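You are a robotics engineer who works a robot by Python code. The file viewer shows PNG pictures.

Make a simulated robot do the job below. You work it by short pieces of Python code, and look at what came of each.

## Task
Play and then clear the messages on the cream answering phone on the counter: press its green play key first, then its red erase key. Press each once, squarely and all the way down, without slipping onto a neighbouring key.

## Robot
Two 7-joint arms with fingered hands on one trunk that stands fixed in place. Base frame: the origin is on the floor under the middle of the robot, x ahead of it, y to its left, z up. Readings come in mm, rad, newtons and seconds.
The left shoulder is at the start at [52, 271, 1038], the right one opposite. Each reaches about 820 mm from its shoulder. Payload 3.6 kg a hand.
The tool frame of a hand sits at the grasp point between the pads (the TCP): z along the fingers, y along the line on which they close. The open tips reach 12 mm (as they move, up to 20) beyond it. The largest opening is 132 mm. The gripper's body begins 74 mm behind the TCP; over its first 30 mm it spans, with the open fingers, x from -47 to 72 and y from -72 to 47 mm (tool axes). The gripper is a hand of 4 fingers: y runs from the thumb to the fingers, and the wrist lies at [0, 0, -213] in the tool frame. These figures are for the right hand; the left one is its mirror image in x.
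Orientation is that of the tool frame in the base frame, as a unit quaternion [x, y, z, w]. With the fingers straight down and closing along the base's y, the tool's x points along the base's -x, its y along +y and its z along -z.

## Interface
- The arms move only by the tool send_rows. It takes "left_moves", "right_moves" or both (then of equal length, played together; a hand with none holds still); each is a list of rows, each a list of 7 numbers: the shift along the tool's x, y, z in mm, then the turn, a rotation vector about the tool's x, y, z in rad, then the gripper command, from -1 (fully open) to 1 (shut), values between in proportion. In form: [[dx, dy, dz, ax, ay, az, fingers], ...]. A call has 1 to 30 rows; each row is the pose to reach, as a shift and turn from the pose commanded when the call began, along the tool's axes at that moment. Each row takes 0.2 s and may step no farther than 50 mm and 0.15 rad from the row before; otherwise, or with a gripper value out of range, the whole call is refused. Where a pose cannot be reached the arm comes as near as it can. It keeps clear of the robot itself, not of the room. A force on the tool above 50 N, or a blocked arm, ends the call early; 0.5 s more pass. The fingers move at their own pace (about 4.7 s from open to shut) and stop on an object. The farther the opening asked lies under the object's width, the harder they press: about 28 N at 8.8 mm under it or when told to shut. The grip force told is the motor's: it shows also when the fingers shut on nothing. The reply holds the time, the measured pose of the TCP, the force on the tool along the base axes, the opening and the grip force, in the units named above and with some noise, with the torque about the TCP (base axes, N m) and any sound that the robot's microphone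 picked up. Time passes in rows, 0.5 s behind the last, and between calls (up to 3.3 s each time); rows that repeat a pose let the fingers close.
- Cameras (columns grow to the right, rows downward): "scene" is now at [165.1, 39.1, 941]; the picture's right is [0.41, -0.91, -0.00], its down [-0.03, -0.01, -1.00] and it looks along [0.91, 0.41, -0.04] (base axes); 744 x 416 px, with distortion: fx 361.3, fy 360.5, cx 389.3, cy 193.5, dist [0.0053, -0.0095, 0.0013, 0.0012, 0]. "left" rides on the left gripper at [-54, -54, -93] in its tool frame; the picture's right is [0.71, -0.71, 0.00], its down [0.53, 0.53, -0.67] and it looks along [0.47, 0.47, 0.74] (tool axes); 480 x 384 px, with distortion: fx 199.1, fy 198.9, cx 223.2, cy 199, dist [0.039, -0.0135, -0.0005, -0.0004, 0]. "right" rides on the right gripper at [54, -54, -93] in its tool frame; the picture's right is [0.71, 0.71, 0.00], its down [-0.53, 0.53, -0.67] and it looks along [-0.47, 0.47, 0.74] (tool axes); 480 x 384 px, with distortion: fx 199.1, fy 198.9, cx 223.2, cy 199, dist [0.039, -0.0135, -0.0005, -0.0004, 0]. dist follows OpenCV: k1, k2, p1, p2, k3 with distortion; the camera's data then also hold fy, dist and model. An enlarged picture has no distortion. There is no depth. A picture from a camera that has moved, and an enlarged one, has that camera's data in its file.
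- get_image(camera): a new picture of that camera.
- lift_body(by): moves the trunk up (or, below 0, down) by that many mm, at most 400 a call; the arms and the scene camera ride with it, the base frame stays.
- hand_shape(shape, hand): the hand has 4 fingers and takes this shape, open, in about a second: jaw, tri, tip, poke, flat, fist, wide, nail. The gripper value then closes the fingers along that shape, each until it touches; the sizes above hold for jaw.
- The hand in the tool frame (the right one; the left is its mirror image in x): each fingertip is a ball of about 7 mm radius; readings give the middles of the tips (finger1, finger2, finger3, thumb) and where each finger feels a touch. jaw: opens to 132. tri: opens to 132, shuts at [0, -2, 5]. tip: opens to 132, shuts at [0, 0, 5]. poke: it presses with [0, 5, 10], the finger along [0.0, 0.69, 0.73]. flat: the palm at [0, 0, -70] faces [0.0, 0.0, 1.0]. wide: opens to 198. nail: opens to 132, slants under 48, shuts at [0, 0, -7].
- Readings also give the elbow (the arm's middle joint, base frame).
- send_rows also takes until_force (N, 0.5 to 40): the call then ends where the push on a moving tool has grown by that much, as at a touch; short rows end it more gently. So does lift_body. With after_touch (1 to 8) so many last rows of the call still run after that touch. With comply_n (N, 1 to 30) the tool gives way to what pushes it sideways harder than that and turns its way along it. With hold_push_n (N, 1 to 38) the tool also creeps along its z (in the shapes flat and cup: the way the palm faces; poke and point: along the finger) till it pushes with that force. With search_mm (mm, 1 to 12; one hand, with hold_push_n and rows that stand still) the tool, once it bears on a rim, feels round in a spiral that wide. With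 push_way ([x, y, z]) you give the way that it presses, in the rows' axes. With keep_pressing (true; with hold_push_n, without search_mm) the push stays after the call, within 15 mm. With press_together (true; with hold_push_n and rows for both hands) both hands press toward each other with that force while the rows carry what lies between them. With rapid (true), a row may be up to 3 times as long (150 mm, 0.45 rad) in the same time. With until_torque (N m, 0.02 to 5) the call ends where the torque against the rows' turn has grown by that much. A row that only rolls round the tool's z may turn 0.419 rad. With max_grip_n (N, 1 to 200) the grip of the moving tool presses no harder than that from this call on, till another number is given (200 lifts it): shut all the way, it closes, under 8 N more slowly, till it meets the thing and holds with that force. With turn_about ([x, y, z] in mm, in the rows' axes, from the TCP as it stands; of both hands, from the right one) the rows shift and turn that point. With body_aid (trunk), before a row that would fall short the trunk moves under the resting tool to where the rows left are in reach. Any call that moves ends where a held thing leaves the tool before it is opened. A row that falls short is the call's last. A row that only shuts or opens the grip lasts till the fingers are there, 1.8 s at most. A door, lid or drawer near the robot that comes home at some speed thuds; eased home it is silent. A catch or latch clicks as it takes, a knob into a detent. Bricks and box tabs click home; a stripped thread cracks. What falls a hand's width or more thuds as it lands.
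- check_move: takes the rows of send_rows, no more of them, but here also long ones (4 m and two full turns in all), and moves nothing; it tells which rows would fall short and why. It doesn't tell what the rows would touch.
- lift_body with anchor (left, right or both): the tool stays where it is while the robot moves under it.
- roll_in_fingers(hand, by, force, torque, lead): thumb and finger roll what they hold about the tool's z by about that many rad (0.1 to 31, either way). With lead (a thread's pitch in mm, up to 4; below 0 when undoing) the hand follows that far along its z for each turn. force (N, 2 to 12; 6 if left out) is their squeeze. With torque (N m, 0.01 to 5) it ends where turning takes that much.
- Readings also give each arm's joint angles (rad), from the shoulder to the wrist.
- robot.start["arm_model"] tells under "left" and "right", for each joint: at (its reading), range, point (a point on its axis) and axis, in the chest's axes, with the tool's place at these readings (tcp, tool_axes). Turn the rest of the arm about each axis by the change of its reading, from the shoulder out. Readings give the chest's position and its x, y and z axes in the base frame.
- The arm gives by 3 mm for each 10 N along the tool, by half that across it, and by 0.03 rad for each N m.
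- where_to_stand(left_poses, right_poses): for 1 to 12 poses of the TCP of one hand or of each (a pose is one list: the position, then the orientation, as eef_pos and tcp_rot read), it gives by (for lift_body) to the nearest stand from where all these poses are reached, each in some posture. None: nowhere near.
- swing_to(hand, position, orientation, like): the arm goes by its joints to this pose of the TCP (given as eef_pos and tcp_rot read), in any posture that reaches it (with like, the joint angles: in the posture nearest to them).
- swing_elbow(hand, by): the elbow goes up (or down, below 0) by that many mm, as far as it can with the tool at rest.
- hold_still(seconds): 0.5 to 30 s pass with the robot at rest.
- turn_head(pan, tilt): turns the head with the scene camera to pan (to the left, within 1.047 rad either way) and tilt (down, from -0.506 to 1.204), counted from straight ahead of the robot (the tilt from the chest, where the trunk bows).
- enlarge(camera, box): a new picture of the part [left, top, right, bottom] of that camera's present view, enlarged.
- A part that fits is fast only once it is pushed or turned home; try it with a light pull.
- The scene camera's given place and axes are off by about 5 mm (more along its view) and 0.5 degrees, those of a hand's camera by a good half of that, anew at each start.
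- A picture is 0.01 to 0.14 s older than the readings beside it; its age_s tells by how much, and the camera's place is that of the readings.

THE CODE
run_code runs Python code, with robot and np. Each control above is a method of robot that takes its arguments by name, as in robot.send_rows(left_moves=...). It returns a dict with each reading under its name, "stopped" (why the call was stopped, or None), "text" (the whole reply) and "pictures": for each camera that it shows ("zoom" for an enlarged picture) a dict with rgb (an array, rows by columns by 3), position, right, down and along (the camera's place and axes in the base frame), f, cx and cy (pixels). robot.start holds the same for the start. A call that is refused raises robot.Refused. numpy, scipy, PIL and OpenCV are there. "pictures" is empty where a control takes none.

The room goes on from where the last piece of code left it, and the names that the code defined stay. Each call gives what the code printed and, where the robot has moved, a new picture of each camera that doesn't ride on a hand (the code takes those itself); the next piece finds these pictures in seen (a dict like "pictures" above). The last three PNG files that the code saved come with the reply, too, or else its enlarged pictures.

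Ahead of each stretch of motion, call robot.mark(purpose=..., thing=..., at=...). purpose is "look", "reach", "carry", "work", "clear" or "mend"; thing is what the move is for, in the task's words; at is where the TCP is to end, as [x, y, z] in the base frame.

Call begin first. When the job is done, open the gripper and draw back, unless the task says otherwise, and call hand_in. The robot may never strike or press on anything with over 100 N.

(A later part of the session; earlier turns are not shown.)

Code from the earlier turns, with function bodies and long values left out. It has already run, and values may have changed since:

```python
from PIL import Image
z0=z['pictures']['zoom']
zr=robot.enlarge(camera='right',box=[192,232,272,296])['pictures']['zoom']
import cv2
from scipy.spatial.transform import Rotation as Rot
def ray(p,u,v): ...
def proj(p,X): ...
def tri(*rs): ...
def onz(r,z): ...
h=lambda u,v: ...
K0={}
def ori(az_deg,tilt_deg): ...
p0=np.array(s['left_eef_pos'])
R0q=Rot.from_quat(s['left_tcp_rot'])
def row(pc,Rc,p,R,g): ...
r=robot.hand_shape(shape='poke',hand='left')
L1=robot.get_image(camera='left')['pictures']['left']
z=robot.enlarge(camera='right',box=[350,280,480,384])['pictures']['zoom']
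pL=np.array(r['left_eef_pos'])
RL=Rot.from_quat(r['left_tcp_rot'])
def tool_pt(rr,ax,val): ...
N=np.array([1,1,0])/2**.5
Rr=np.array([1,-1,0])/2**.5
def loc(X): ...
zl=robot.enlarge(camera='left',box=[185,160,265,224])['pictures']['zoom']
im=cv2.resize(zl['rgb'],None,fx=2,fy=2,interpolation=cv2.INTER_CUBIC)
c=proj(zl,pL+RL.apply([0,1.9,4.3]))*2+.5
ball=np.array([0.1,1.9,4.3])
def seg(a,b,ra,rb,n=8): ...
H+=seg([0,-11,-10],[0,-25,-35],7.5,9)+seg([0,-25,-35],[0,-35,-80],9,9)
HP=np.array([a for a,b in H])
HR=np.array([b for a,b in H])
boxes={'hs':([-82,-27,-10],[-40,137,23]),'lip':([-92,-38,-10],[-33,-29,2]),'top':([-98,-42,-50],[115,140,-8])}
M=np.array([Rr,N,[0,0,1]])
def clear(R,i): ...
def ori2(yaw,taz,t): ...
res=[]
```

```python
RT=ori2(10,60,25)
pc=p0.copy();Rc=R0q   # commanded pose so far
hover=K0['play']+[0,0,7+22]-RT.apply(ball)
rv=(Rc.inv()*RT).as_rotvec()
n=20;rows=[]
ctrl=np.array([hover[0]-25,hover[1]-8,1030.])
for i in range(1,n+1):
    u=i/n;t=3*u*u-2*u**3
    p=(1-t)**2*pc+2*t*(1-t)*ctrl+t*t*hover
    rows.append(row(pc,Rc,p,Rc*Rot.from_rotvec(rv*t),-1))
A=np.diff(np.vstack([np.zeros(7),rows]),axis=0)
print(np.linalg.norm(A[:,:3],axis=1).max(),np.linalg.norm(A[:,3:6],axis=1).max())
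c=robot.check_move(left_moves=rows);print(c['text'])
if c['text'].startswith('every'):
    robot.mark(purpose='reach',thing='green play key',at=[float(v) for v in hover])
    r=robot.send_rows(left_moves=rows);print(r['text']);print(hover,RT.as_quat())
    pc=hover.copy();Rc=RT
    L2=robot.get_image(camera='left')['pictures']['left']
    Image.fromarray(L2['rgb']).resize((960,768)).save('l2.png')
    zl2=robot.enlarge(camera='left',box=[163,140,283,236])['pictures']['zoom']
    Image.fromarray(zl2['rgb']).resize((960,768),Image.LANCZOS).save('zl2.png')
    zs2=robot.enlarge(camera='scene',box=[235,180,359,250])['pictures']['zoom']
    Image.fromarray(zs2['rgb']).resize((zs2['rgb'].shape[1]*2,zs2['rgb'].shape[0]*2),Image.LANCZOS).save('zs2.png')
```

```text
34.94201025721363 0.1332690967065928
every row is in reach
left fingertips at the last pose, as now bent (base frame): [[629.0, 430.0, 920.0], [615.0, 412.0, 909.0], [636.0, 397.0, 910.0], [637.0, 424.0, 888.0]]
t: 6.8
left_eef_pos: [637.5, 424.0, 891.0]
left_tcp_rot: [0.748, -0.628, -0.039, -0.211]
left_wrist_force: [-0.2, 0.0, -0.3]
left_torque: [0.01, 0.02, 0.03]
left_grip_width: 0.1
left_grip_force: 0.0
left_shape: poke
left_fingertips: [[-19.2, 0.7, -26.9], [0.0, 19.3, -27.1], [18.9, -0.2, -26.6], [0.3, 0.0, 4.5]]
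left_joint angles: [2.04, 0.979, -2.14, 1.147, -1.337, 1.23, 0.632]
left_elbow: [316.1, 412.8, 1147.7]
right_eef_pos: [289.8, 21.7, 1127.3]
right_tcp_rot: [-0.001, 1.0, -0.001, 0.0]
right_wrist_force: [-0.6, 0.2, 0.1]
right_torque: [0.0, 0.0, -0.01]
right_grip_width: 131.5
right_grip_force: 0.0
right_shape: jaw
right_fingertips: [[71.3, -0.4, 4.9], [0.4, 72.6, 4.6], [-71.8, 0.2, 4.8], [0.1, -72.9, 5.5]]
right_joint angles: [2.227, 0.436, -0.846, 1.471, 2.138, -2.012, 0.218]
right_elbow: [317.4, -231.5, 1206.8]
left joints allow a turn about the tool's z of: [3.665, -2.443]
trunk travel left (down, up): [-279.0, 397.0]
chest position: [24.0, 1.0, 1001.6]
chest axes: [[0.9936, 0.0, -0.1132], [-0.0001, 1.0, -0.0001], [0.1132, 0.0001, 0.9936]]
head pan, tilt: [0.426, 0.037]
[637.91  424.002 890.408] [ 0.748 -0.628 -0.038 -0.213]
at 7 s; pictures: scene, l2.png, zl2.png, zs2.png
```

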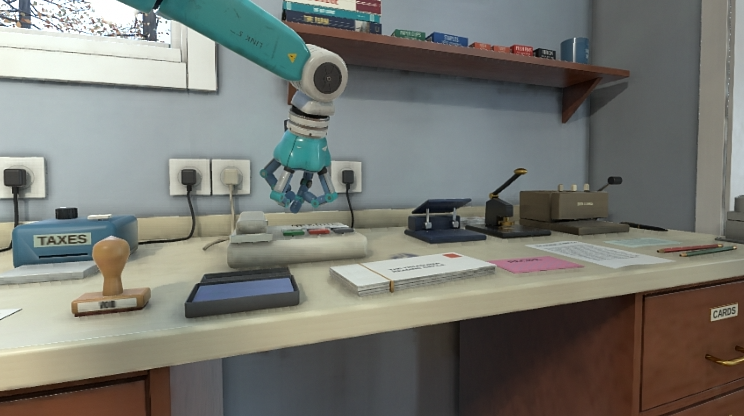

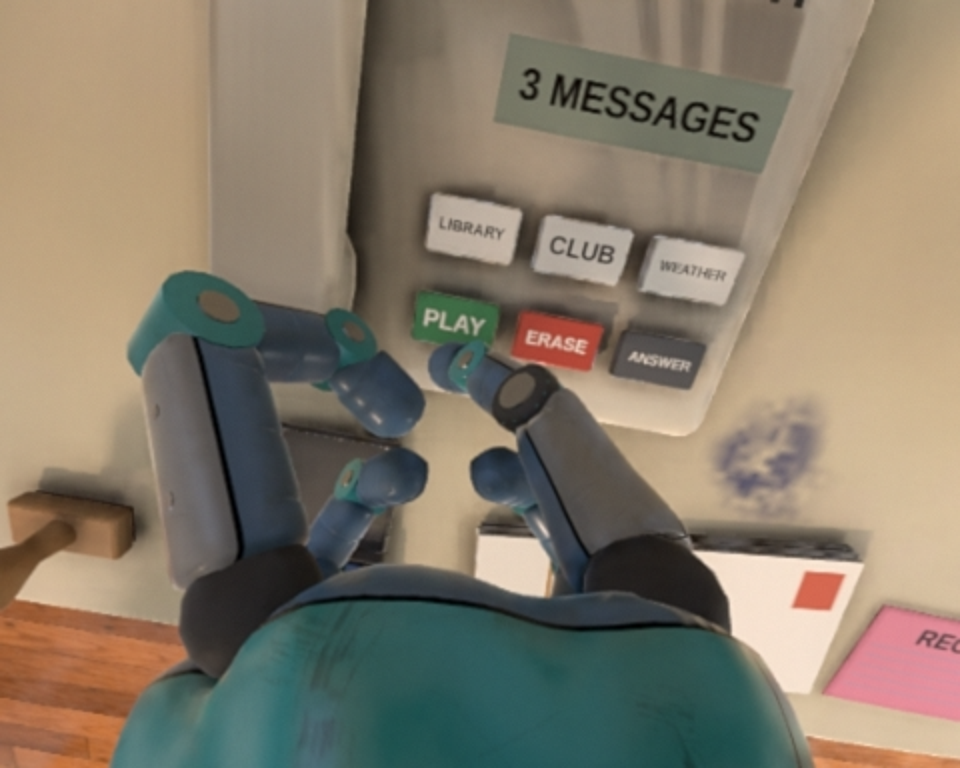

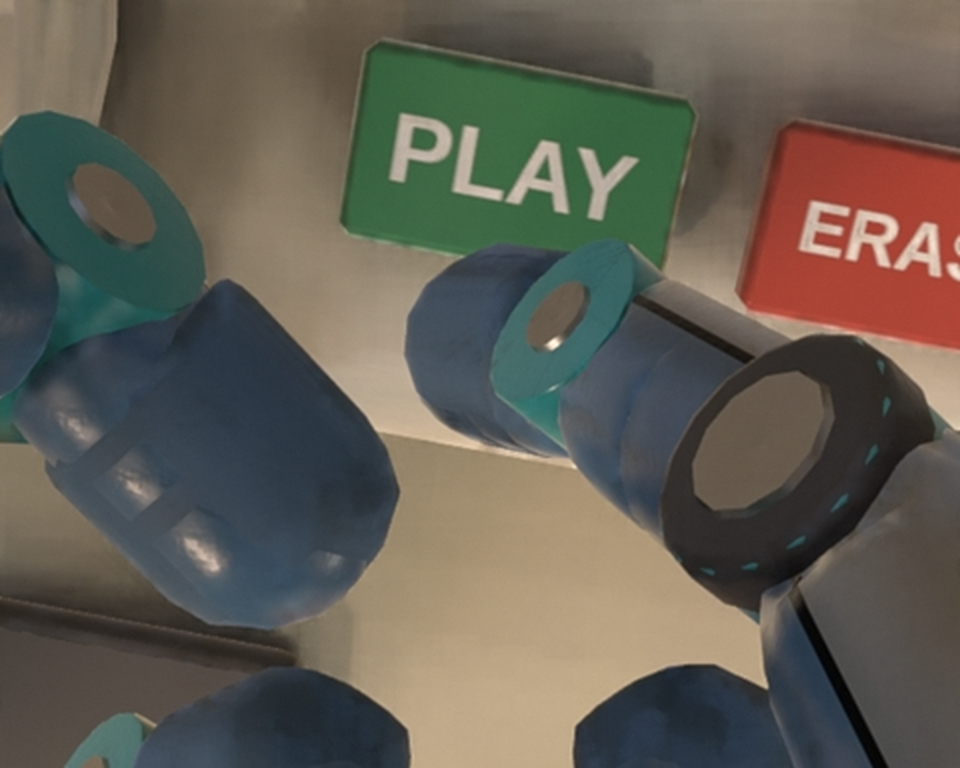

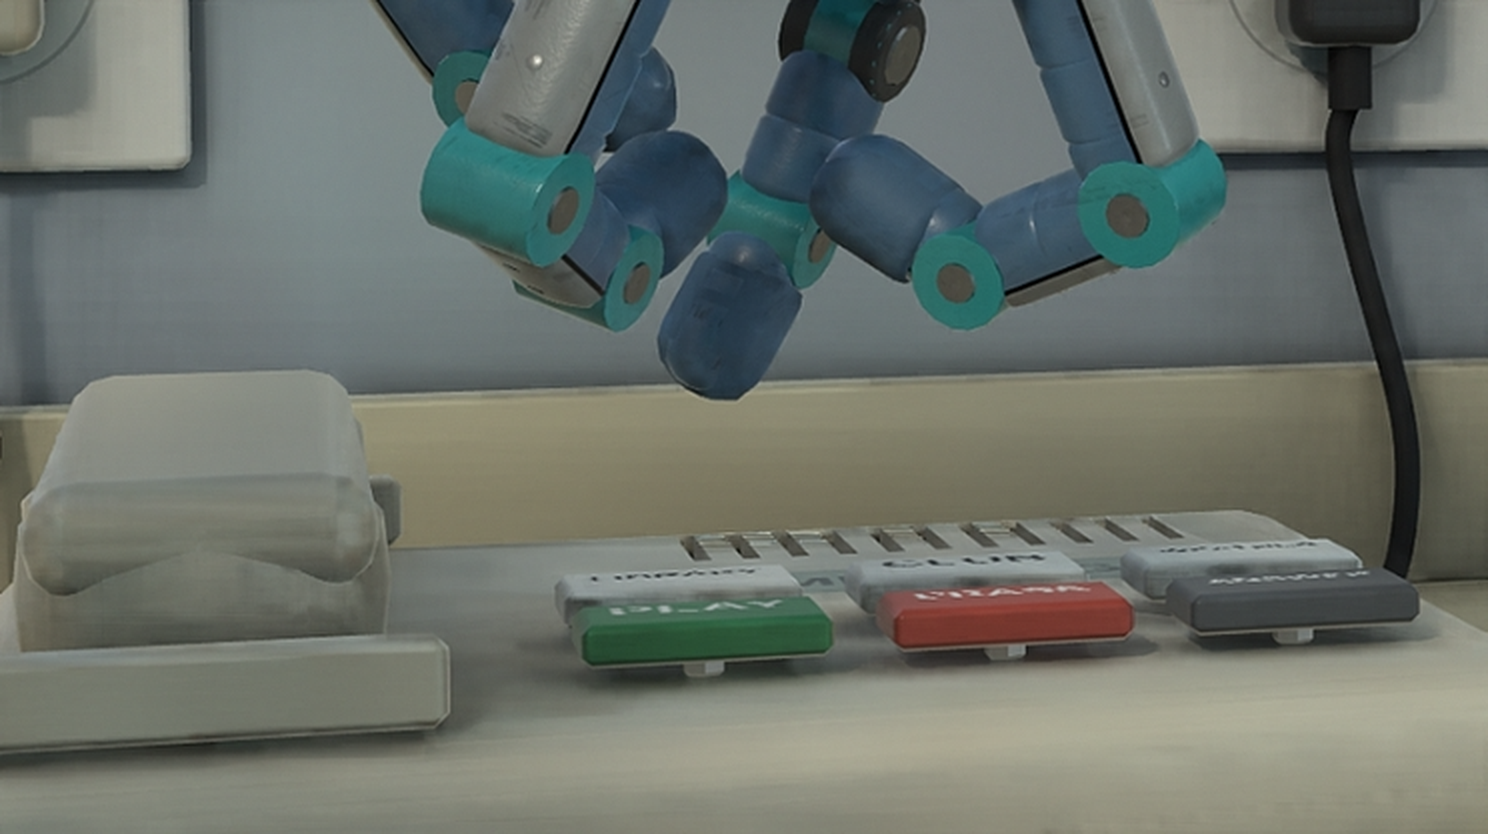

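```python
pL=np.array(r['left_eef_pos']);RL=Rot.from_quat(r['left_tcp_rot'])
bk=pL+RL.apply(r['left_fingertips'][3]);print('ball kin',bk,proj(zl2,bk)*2,proj(zs2,bk)*2)
B,e=tri(ray(zl2,*h(495,336)),ray(zs2,*h(714,345)));print('ball',B,e)
P,e=tri(ray(zl2,*h(512,167)),ray(zs2,*h(698,606)));print('play',P,e,P-B)
E,e=tri(ray(L2,*h(556.5,342)),ray(zs2,*h(1003,592)));print('erase',E,e,E-B,E-P)
Aa,e=tri(ray(L2,*h(659,361)),ray(zs2,*h(1291,578)));print('ans',Aa,e,Aa-E)
for uv in ((375,53),(692,113),(346,225)): print(loc(onz(ray(zl2,*h(*uv)),P[2]))-loc(P))
zr2=robot.enlarge(camera='right',box=[192,232,272,296])['pictures']['zoom']
Image.fromarray(zr2['rgb']).resize((960,768),Image.LANCZOS).save('zr2.png')
print(proj(zr2,bk)*2,proj(zr2,B)*2,proj(zr2,P)*2)
```

```text
ball kin [638.493 425.364 886.817] [490.308 347.801] [707.404 390.815]
ball [640.582 426.592 892.978] [0.53, 0.53]
play [645.444 433.375 855.691] [0.19, 0.19] [  4.861   6.783 -37.286]
erase [674.291 403.92  855.261] [1.56, 1.56] [ 33.708 -22.672 -37.716] [ 28.847 -29.455  -0.43 ]
ans [703.324 374.413 854.577] [2.51, 2.51] [ 29.033 -29.507  -0.684]
[-14.76   8.01   0.  ]
[15.488  8.07   0.   ]
[-14.931  -8.392   0.   ]
[513.51  448.301] [511.924 473.662] [509.879 366.223]
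at 7 s; pictures: zr2.png
```

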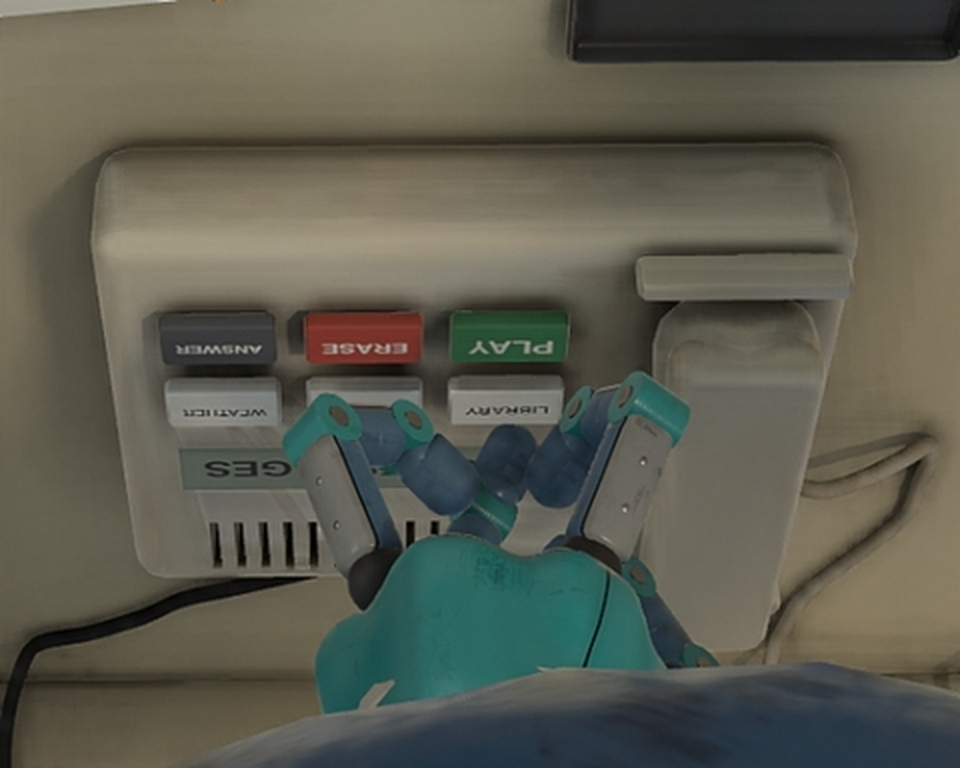

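```python
B2,e=tri(ray(zl2,*h(495,336)),ray(zr2,*h(510,451)));P2,e2=tri(ray(zl2,*h(512,167)),ray(zr2,*h(510,348)))
print(B2,P2,P2-B2,e,e2)
d=(P-B)*0.6+(P2-B2)*0.4;print(d)
assert np.linalg.norm((P-B)-(P2-B2))<3
goal=pc+d+[0,0,7.5+7]
rows=[]
for a,b in ((.25,.12),(.65,.42),(.93,.78),(1,1)):
    rows.append(row(pc,Rc,pc+(goal-pc)*[a,a,b],RT,-1))
robot.mark(purpose='reach',thing='green play key',at=[float(v) for v in goal])
r=robot.send_rows(left_moves=rows);print(r['text']);pc=goal.copy();print(goal)
def shots(tag):
    a=robot.enlarge(camera='left',box=[163,140,283,236])['pictures']['zoom']
    Image.fromarray(a['rgb']).resize((960,768),Image.LANCZOS).save(f'zl{tag}.png')
    b=robot.enlarge(camera='scene',box=[235,190,359,260])['pictures']['zoom']
    Image.fromarray(b['rgb']).resize((b['rgb'].shape[1]*2,b['rgb'].shape[0]*2),Image.LANCZOS).save(f'zs{tag}.png')
    c=robot.enlarge(camera='right',box=[192,232,272,296])['pictures']['zoom']
    Image.fromarray(c['rgb']).resize((960,768),Image.LANCZOS).save(f'zr{tag}.png')
    return a,b,c
zl3,zs3,zr3=shots(3)
```

```text
[639.675 425.719 886.912] [644.894 433.055 850.137] [  5.219   7.336 -36.775] [0.44, 0.44] [0.02, 0.02]
[  5.004   7.004 -37.082]
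t: 8.0
left_eef_pos: [642.6, 429.5, 869.7]
left_tcp_rot: [0.747, -0.63, -0.037, -0.212]
left_wrist_force: [0.0, 0.0, -0.1]
left_torque: [0.03, -0.02, -0.01]
left_grip_width: 0.1
left_grip_force: 0.0
left_shape: poke
left_fingertips: [[-19.2, 0.7, -26.9], [0.0, 19.3, -27.1], [18.9, -0.2, -26.6], [0.3, 0.0, 4.5]]
left_joint angles: [1.99, 0.963, -2.138, 1.117, -1.346, 1.194, 0.627]
left_elbow: [323.5, 412.5, 1135.0]
right_eef_pos: [290.0, 21.6, 1127.3]
right_tcp_rot: [-0.001, 1.0, -0.001, 0.0]
right_wrist_force: [-0.2, 0.1, 0.5]
right_torque: [-0.01, -0.02, -0.01]
right_grip_width: 131.5
right_grip_force: 0.1
right_shape: jaw
right_fingertips: [[71.3, -0.4, 4.9], [0.4, 72.6, 4.6], [-71.8, 0.2, 4.8], [0.1, -72.9, 5.5]]
right_joint angles: [2.227, 0.438, -0.846, 1.471, 2.138, -2.012, 0.218]
right_elbow: [317.4, -231.5, 1206.8]
left joints allow a turn about the tool's z of: [3.665, -2.443]
trunk travel left (down, up): [-279.0, 397.0]
chest position: [24.2, 0.9, 1001.6]
chest axes: [[0.9935, 0.0, -0.1134], [0.0, 1.0, 0.0], [0.1134, 0.0, 0.9935]]
head pan, tilt: [0.426, 0.037]
[642.914 431.007 867.826]
at 8 s; pictures: scene, zl3.png, zs3.png, zr3.png
```

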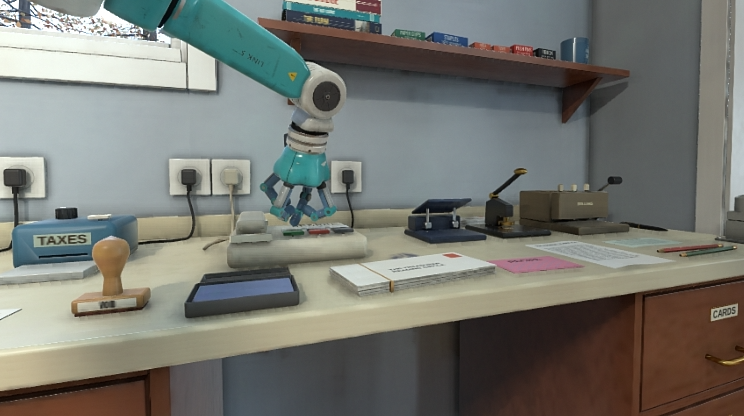

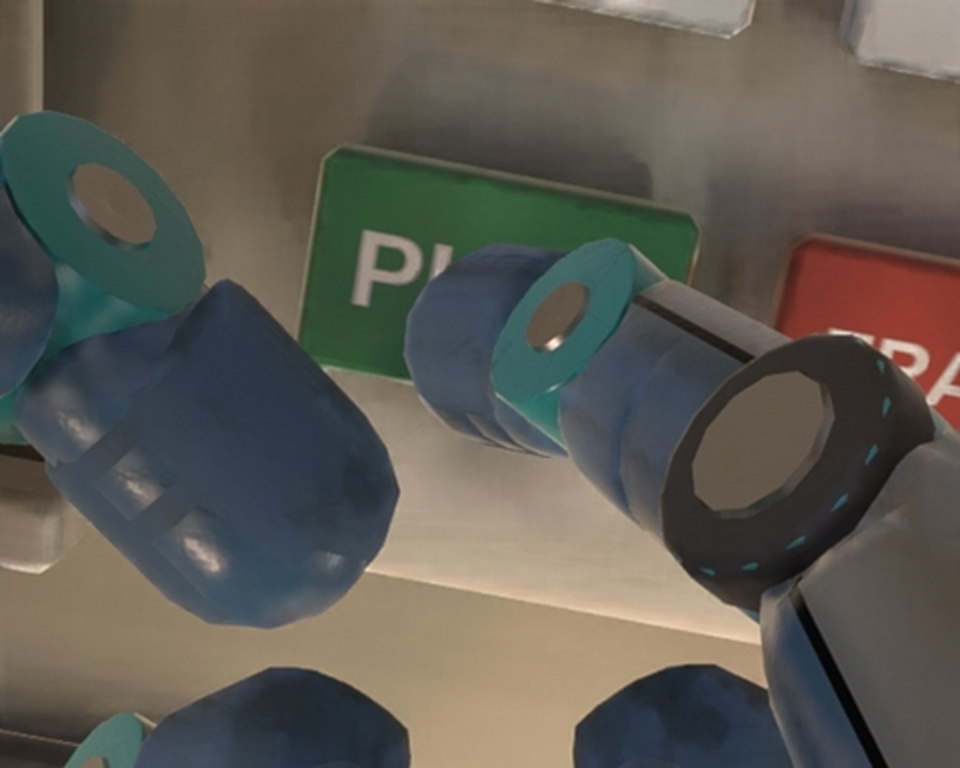

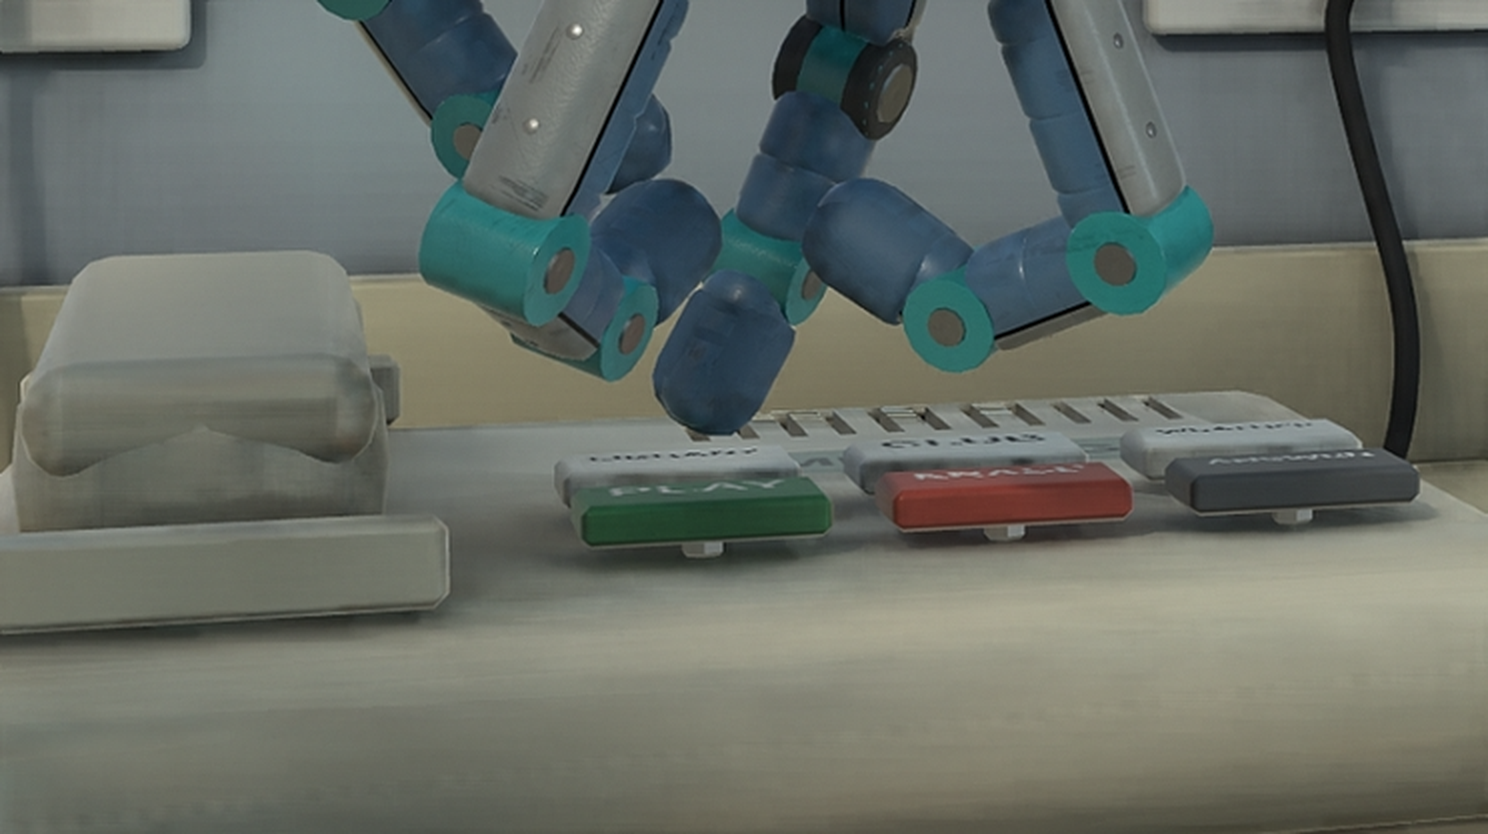

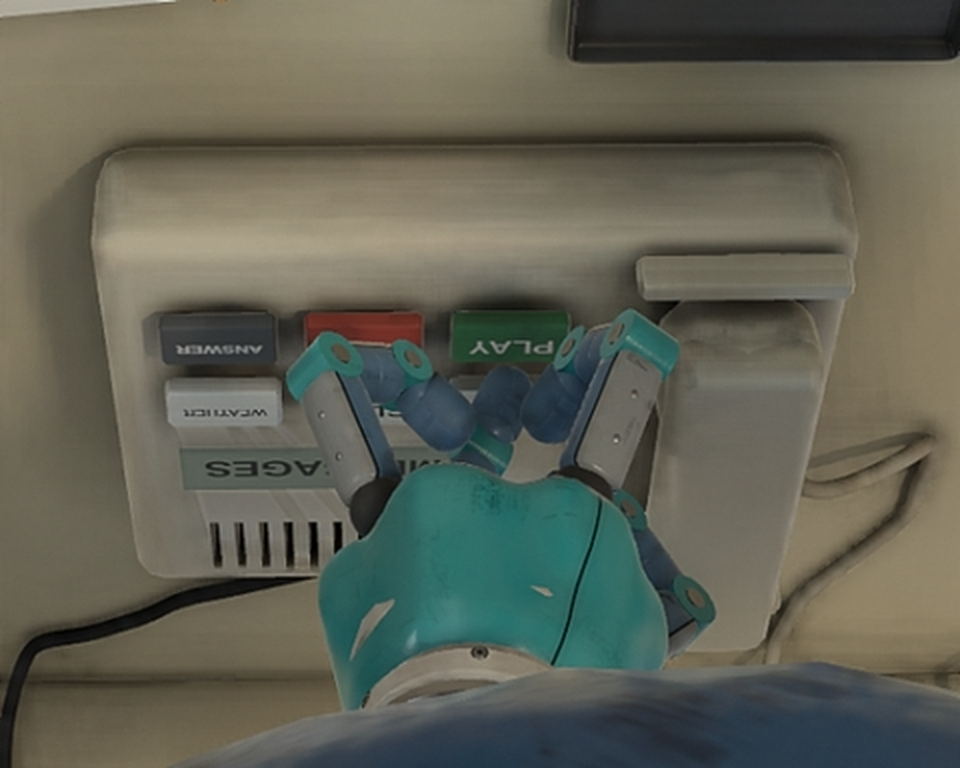

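```python
def press(corr,thing):
    rows=[]
    dz=[2.5,5,6.5]+list(np.arange(7.75,20.5,1.25))
    for i,z_ in enumerate(dz):
        f=min(1,(i+1)/2)
        rows.append(row(pc,Rc,pc+[corr[0]*f,corr[1]*f,-z_],RT,-1))
    rows.append(row(pc,Rc,pc+[corr[0],corr[1],3],RT,-1))
    robot.mark(purpose='work',thing=thing,at=[float(v) for v in pc+[corr[0],corr[1],-10]])
    return robot.send_rows(left_moves=rows,until_force=8,after_touch=1)
pre_play=pc.copy()
r=press((-0.4,1.2),'green play key');print(r['text']);print(r['stopped'])
zl4,zs4,zr4=shots(4)
L4=robot.get_image(camera='left')['pictures']['left']
Image.fromarray(L4['rgb']).resize((960,768)).save('l4.png')
```

```text
t: 11.4
left_eef_pos: [643.6, 430.4, 881.9]
left_tcp_rot: [0.748, -0.628, -0.037, -0.214]
left_wrist_force: [0.0, -0.1, -0.3]
left_torque: [-0.01, -0.06, -0.01]
left_grip_width: 0.1
left_grip_force: 0.0
left_shape: poke
left_fingertips: [[-19.2, 0.7, -26.9], [0.0, 19.3, -27.1], [18.9, -0.2, -26.6], [0.0, 0.3, 5.5]]
left_joint angles: [2.004, 0.974, -2.128, 1.112, -1.349, 1.215, 0.616]
left_elbow: [321.4, 413.3, 1140.0]
right_eef_pos: [289.9, 21.7, 1127.4]
right_tcp_rot: [-0.001, 1.0, -0.001, 0.0]
right_wrist_force: [0.0, 0.9, -0.6]
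right_torque: [0.01, -0.03, -0.02]
right_grip_width: 131.5
right_grip_force: 0.0
right_shape: jaw
right_fingertips: [[71.3, -0.4, 4.9], [0.4, 72.6, 4.6], [-71.8, 0.2, 4.8], [0.1, -72.9, 5.5]]
right_joint angles: [2.227, 0.436, -0.846, 1.471, 2.138, -2.012, 0.218]
right_elbow: [317.4, -231.5, 1206.8]
left joints allow a turn about the tool's z of: [3.491, -2.443]
a touch in row 12; it went on from row 15
trunk travel left (down, up): [-279.0, 397.0]
chest position: [24.1, 1.0, 1001.5]
chest axes: [[0.9936, 0.0, -0.1133], [0.0, 1.0, -0.0001], [0.1133, 0.0001, 0.9936]]
head pan, tilt: [0.426, 0.037]
heard: click
None
at 11 s; pictures: scene, zs4.png, zr4.png, l4.png
```

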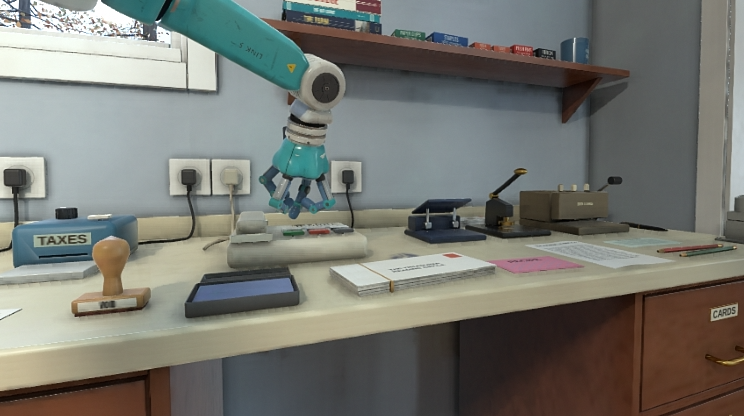

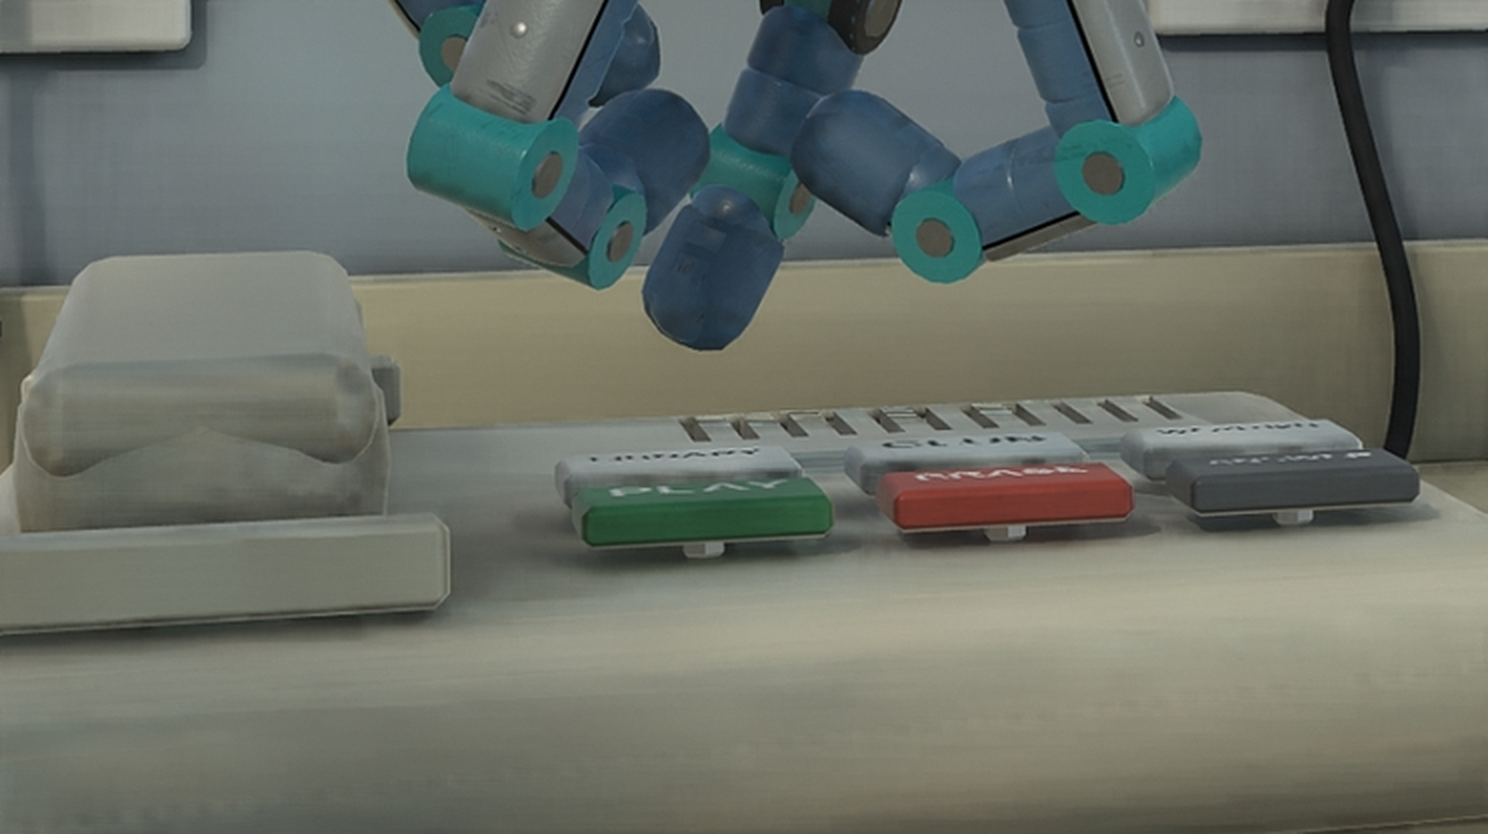

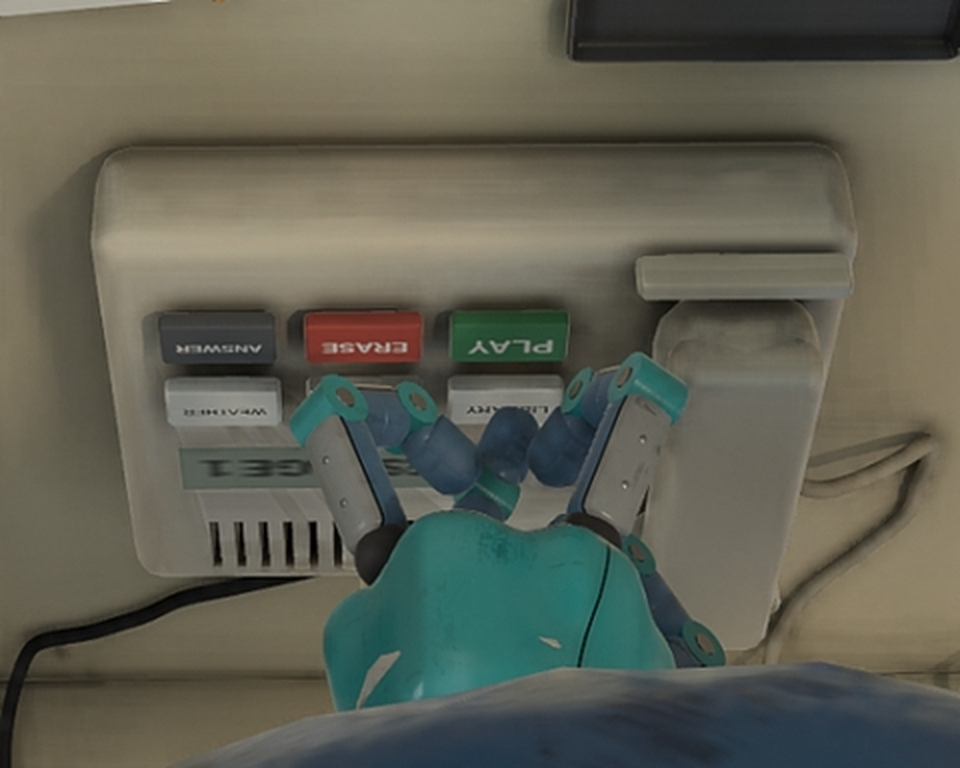

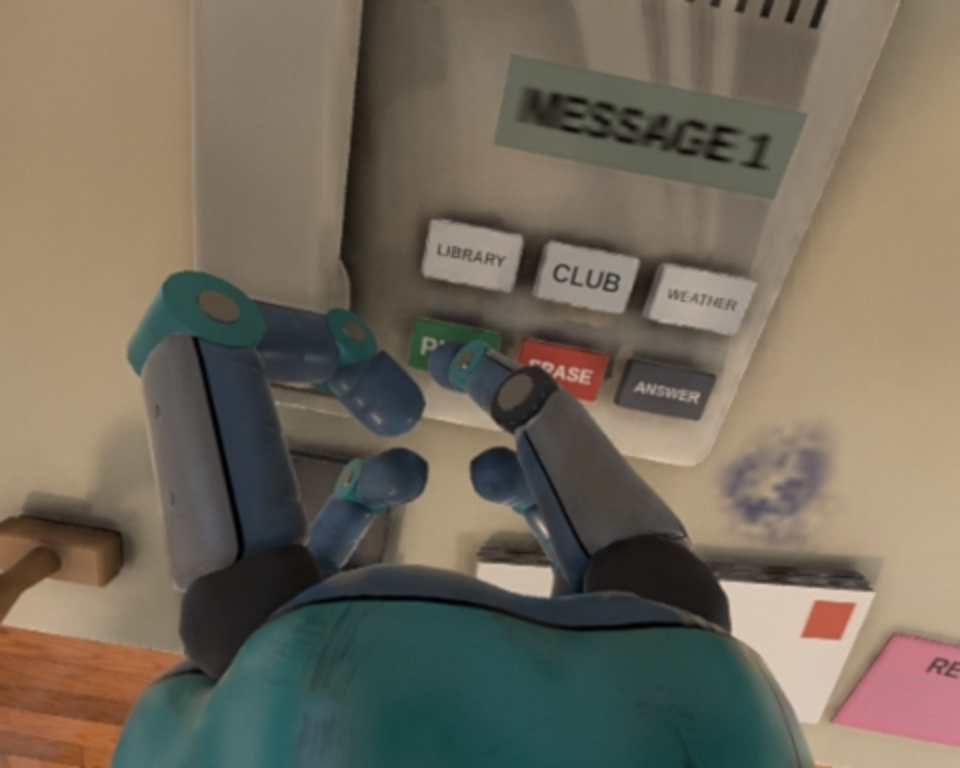

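```python
pc=np.array(r['left_eef_pos'],float)
goal=np.array([643.0,430.8,869.3])+[29.2,-29.4,0]
rows=[]
for a,b in ((.1,0),(.35,.08),(.65,.28),(.88,.58),(.98,.86),(1,1)):
    rows.append(row(pc,Rc,pc+(goal-pc)*[a,a,b],RT,-1))
robot.mark(purpose='reach',thing='red erase key',at=[float(v) for v in goal])
r=robot.send_rows(left_moves=rows);print(r['text']);pc=goal.copy();print(goal)
zl5,zs5,zr5=shots(5)
L5=robot.get_image(camera='left')['pictures']['left']
Image.fromarray(L5['rgb']).resize((960,768)).save('l5.png')
Image.open('zl5.png').save('zl5b.png');Image.open('zs5.png').save('zs5b.png')
```

```text
t: 13.0
left_eef_pos: [672.1, 401.8, 869.4]
left_tcp_rot: [0.748, -0.628, -0.037, -0.214]
left_wrist_force: [0.5, 0.2, -0.1]
left_torque: [0.04, 0.03, -0.01]
left_grip_width: 0.1
left_grip_force: 0.1
left_shape: poke
left_fingertips: [[-19.2, 0.7, -26.9], [0.0, 19.3, -27.1], [18.9, -0.2, -26.6], [0.0, 0.3, 5.5]]
left_joint angles: [1.936, 0.831, -2.089, 0.92, -1.314, 1.237, 0.576]
left_elbow: [344.4, 377.4, 1115.1]
right_eef_pos: [290.0, 21.6, 1127.3]
right_tcp_rot: [-0.001, 1.0, -0.001, 0.0]
right_wrist_force: [0.7, -0.6, 0.3]
right_torque: [0.01, -0.01, 0.01]
right_grip_width: 131.5
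right_grip_force: 0.0
right_shape: jaw
right_fingertips: [[71.3, -0.4, 4.9], [0.4, 72.6, 4.6], [-71.8, 0.2, 4.8], [0.1, -72.9, 5.5]]
right_joint angles: [2.227, 0.436, -0.846, 1.471, 2.138, -2.012, 0.218]
right_elbow: [317.4, -231.5, 1206.8]
left joints allow a turn about the tool's z of: [3.491, -2.443]
trunk travel left (down, up): [-279.0, 397.0]
chest position: [24.2, 0.9, 1001.6]
chest axes: [[0.9935, 0.0, -0.1134], [0.0, 1.0, 0.0], [0.1134, 0.0, 0.9935]]
head pan, tilt: [0.426, 0.037]
[672.2 401.4 869.3]
at 13 s; pictures: scene, l5.png, zl5b.png, zs5b.png
```

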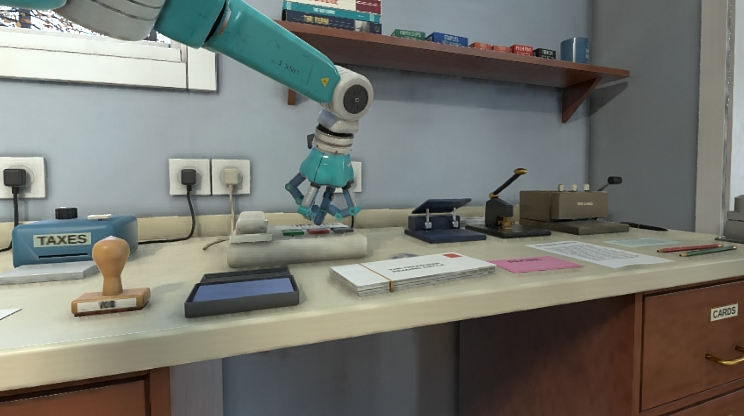

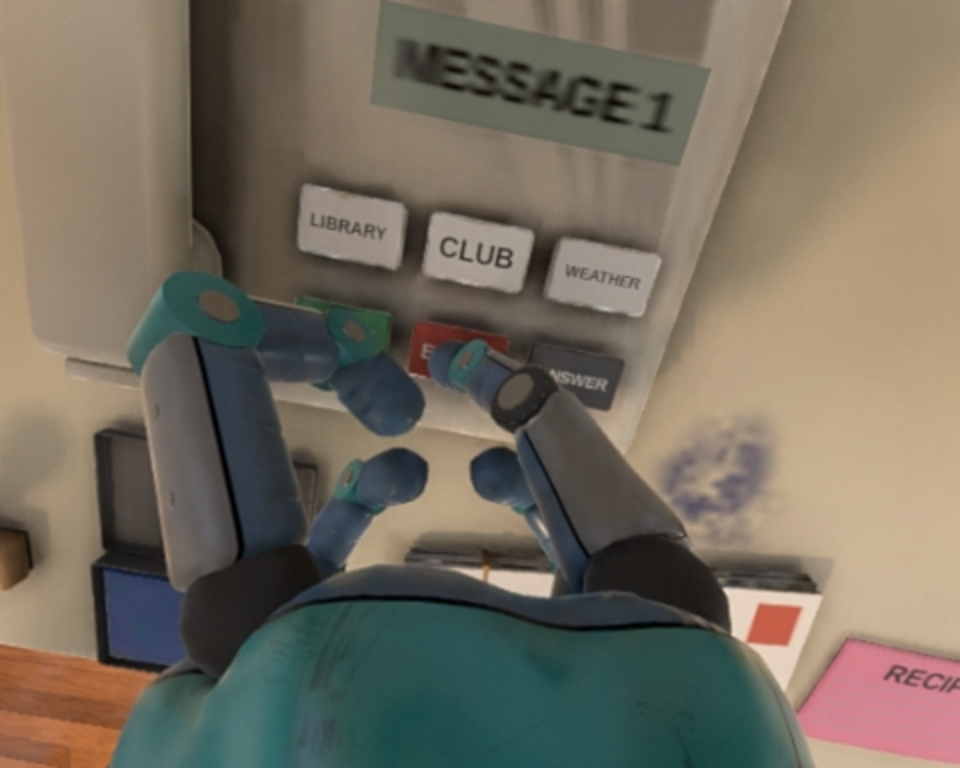

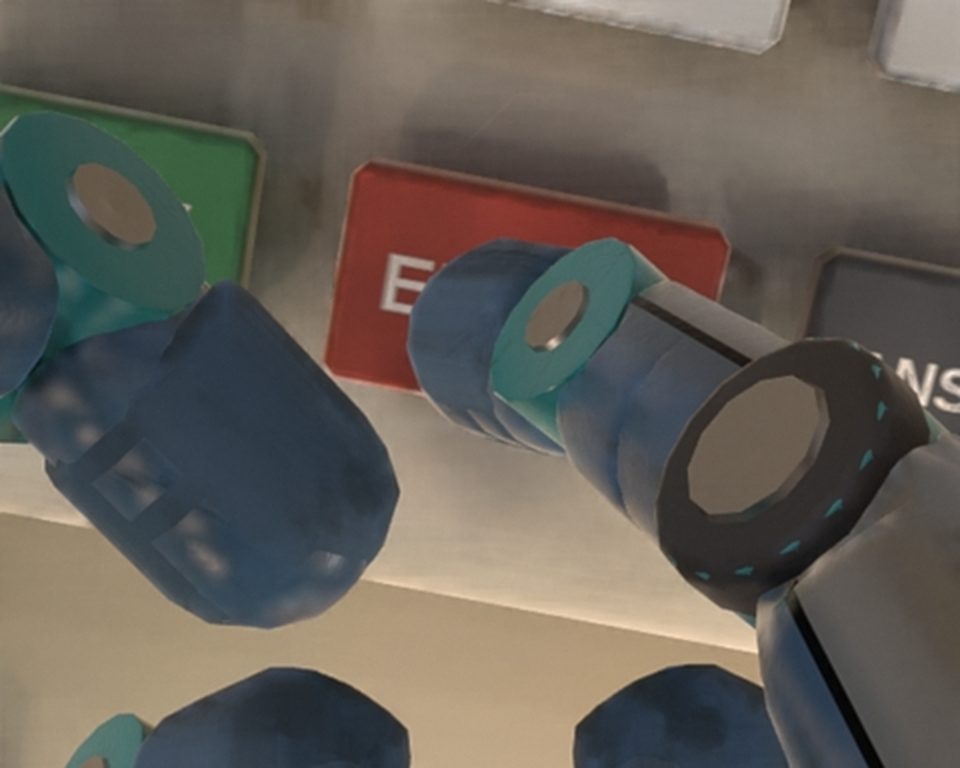

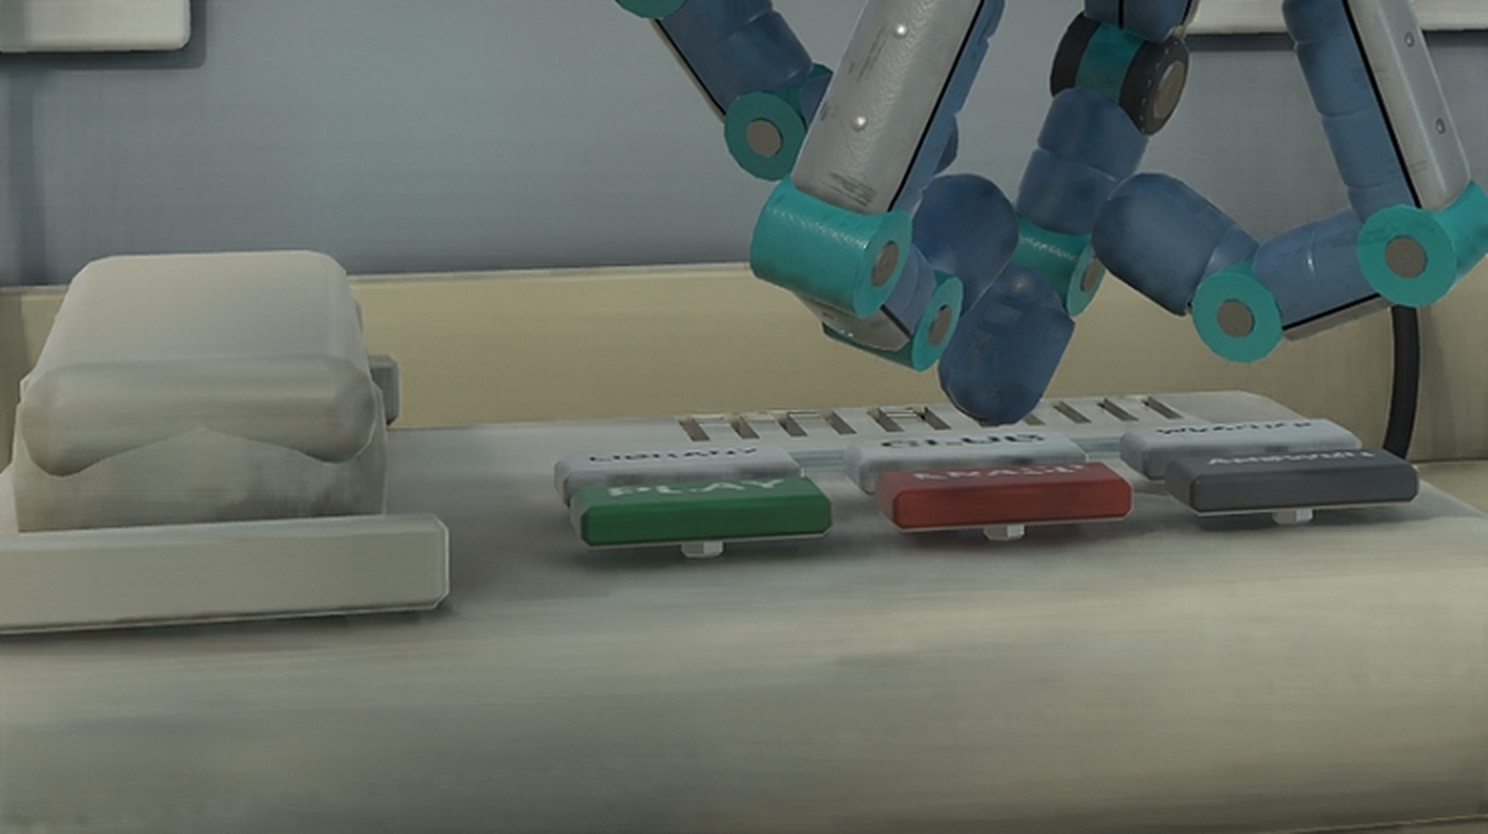

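```python
r2=robot.hold_still(seconds=3)
print([l for l in r2['text'].split('\n') if l.startswith(('t:','heard','left_eef','left_wrist'))])
L6=robot.get_image(camera='left')['pictures']['left']
Image.fromarray(L6['rgb']).resize((960,768)).save('l6.png')
```

```text
['t: 16.0', 'left_eef_pos: [672.0, 401.8, 869.6]', 'left_wrist_force: [0.4, -0.1, -0.7]']
at 16 s; pictures: scene, l6.png
```

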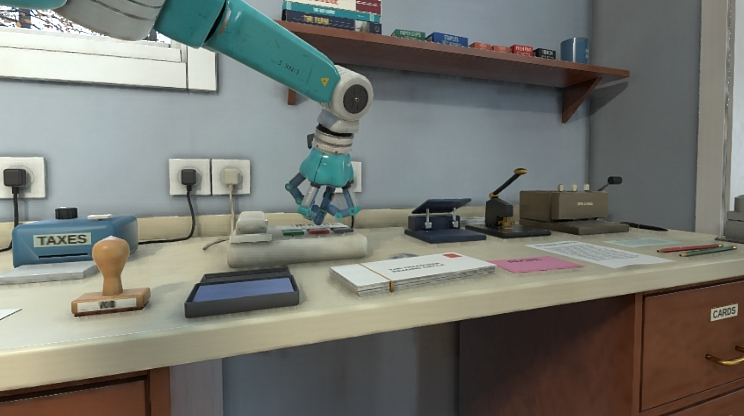

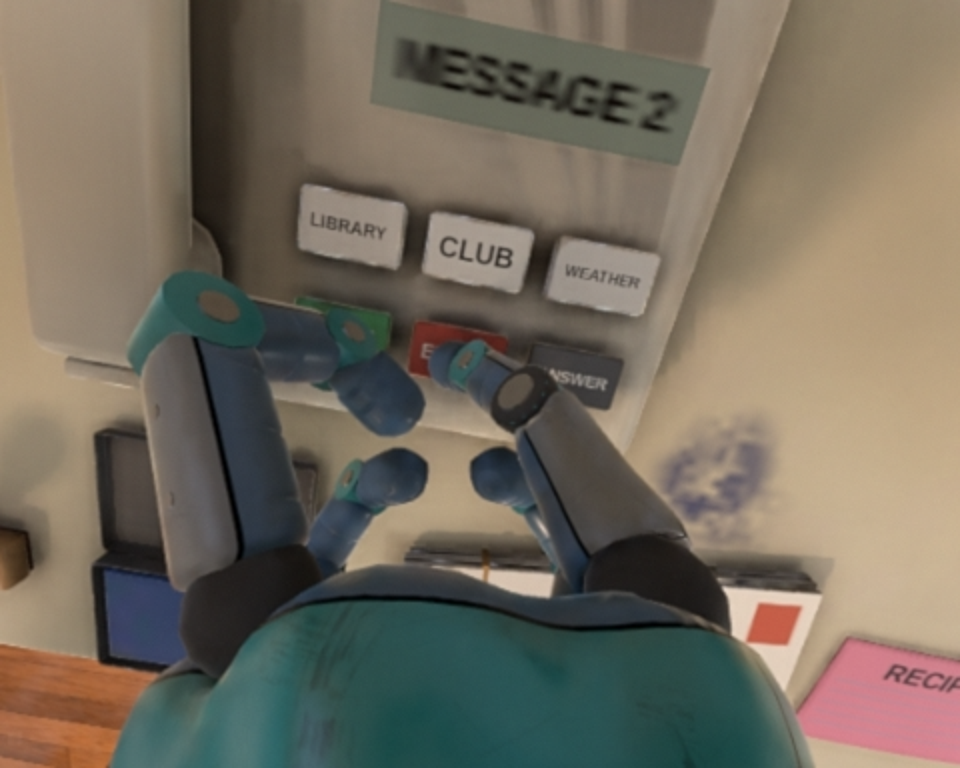

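```python
ims=[]
for k in range(2):
    r2=robot.hold_still(seconds=2)
    print([l for l in r2['text'].split('\n') if l.startswith(('t:','heard','left_eef','left_wrist'))])
    ims.append(robot.get_image(camera='left')['pictures']['left']['rgb'][:215])
Image.fromarray(np.vstack(ims)).resize((960,860)).save('l7.png')
```

```text
['t: 18.0', 'left_eef_pos: [672.0, 401.8, 869.6]', 'left_wrist_force: [-0.8, -0.1, -0.3]']
['t: 20.0', 'left_eef_pos: [672.0, 401.8, 869.6]', 'left_wrist_force: [-0.2, 0.1, 0.7]']
at 20 s; pictures: scene, l7.png
```

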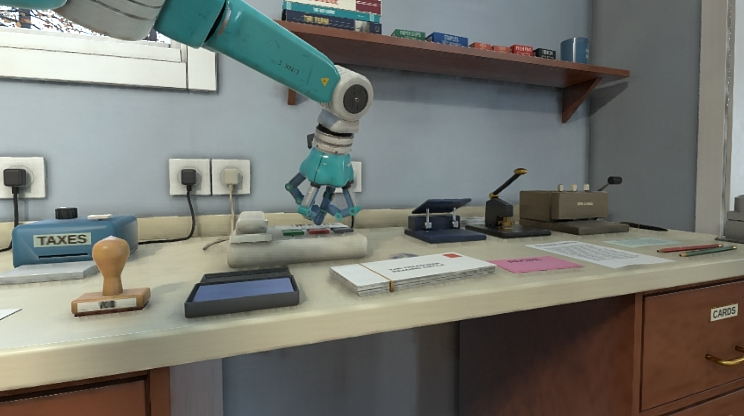

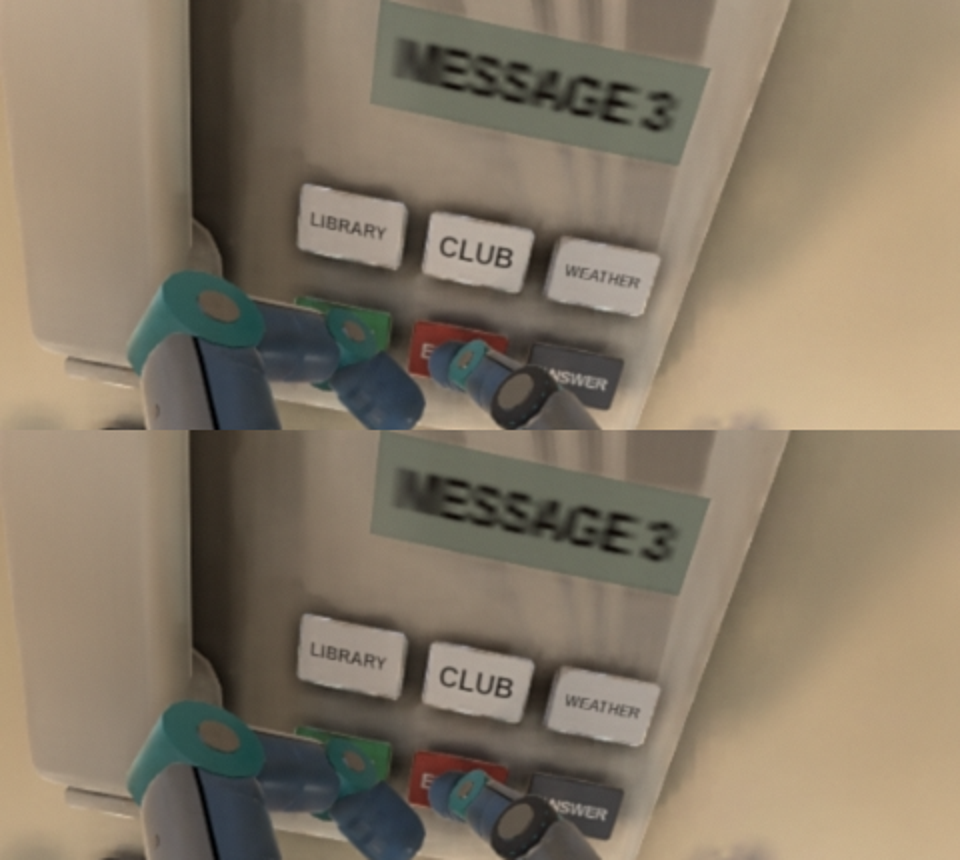

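```python
r2=robot.hold_still(seconds=2)
print([l for l in r2['text'].split('\n') if l.startswith(('t:','heard','left_eef','left_wrist'))])
Image.fromarray(robot.get_image(camera='left')['pictures']['left']['rgb']).resize((960,768)).save('l8.png')
```

```text
['t: 22.0', 'left_eef_pos: [672.0, 401.9, 869.6]', 'left_wrist_force: [0.0, -0.2, -0.7]']
at 22 s; pictures: scene, l8.png
```

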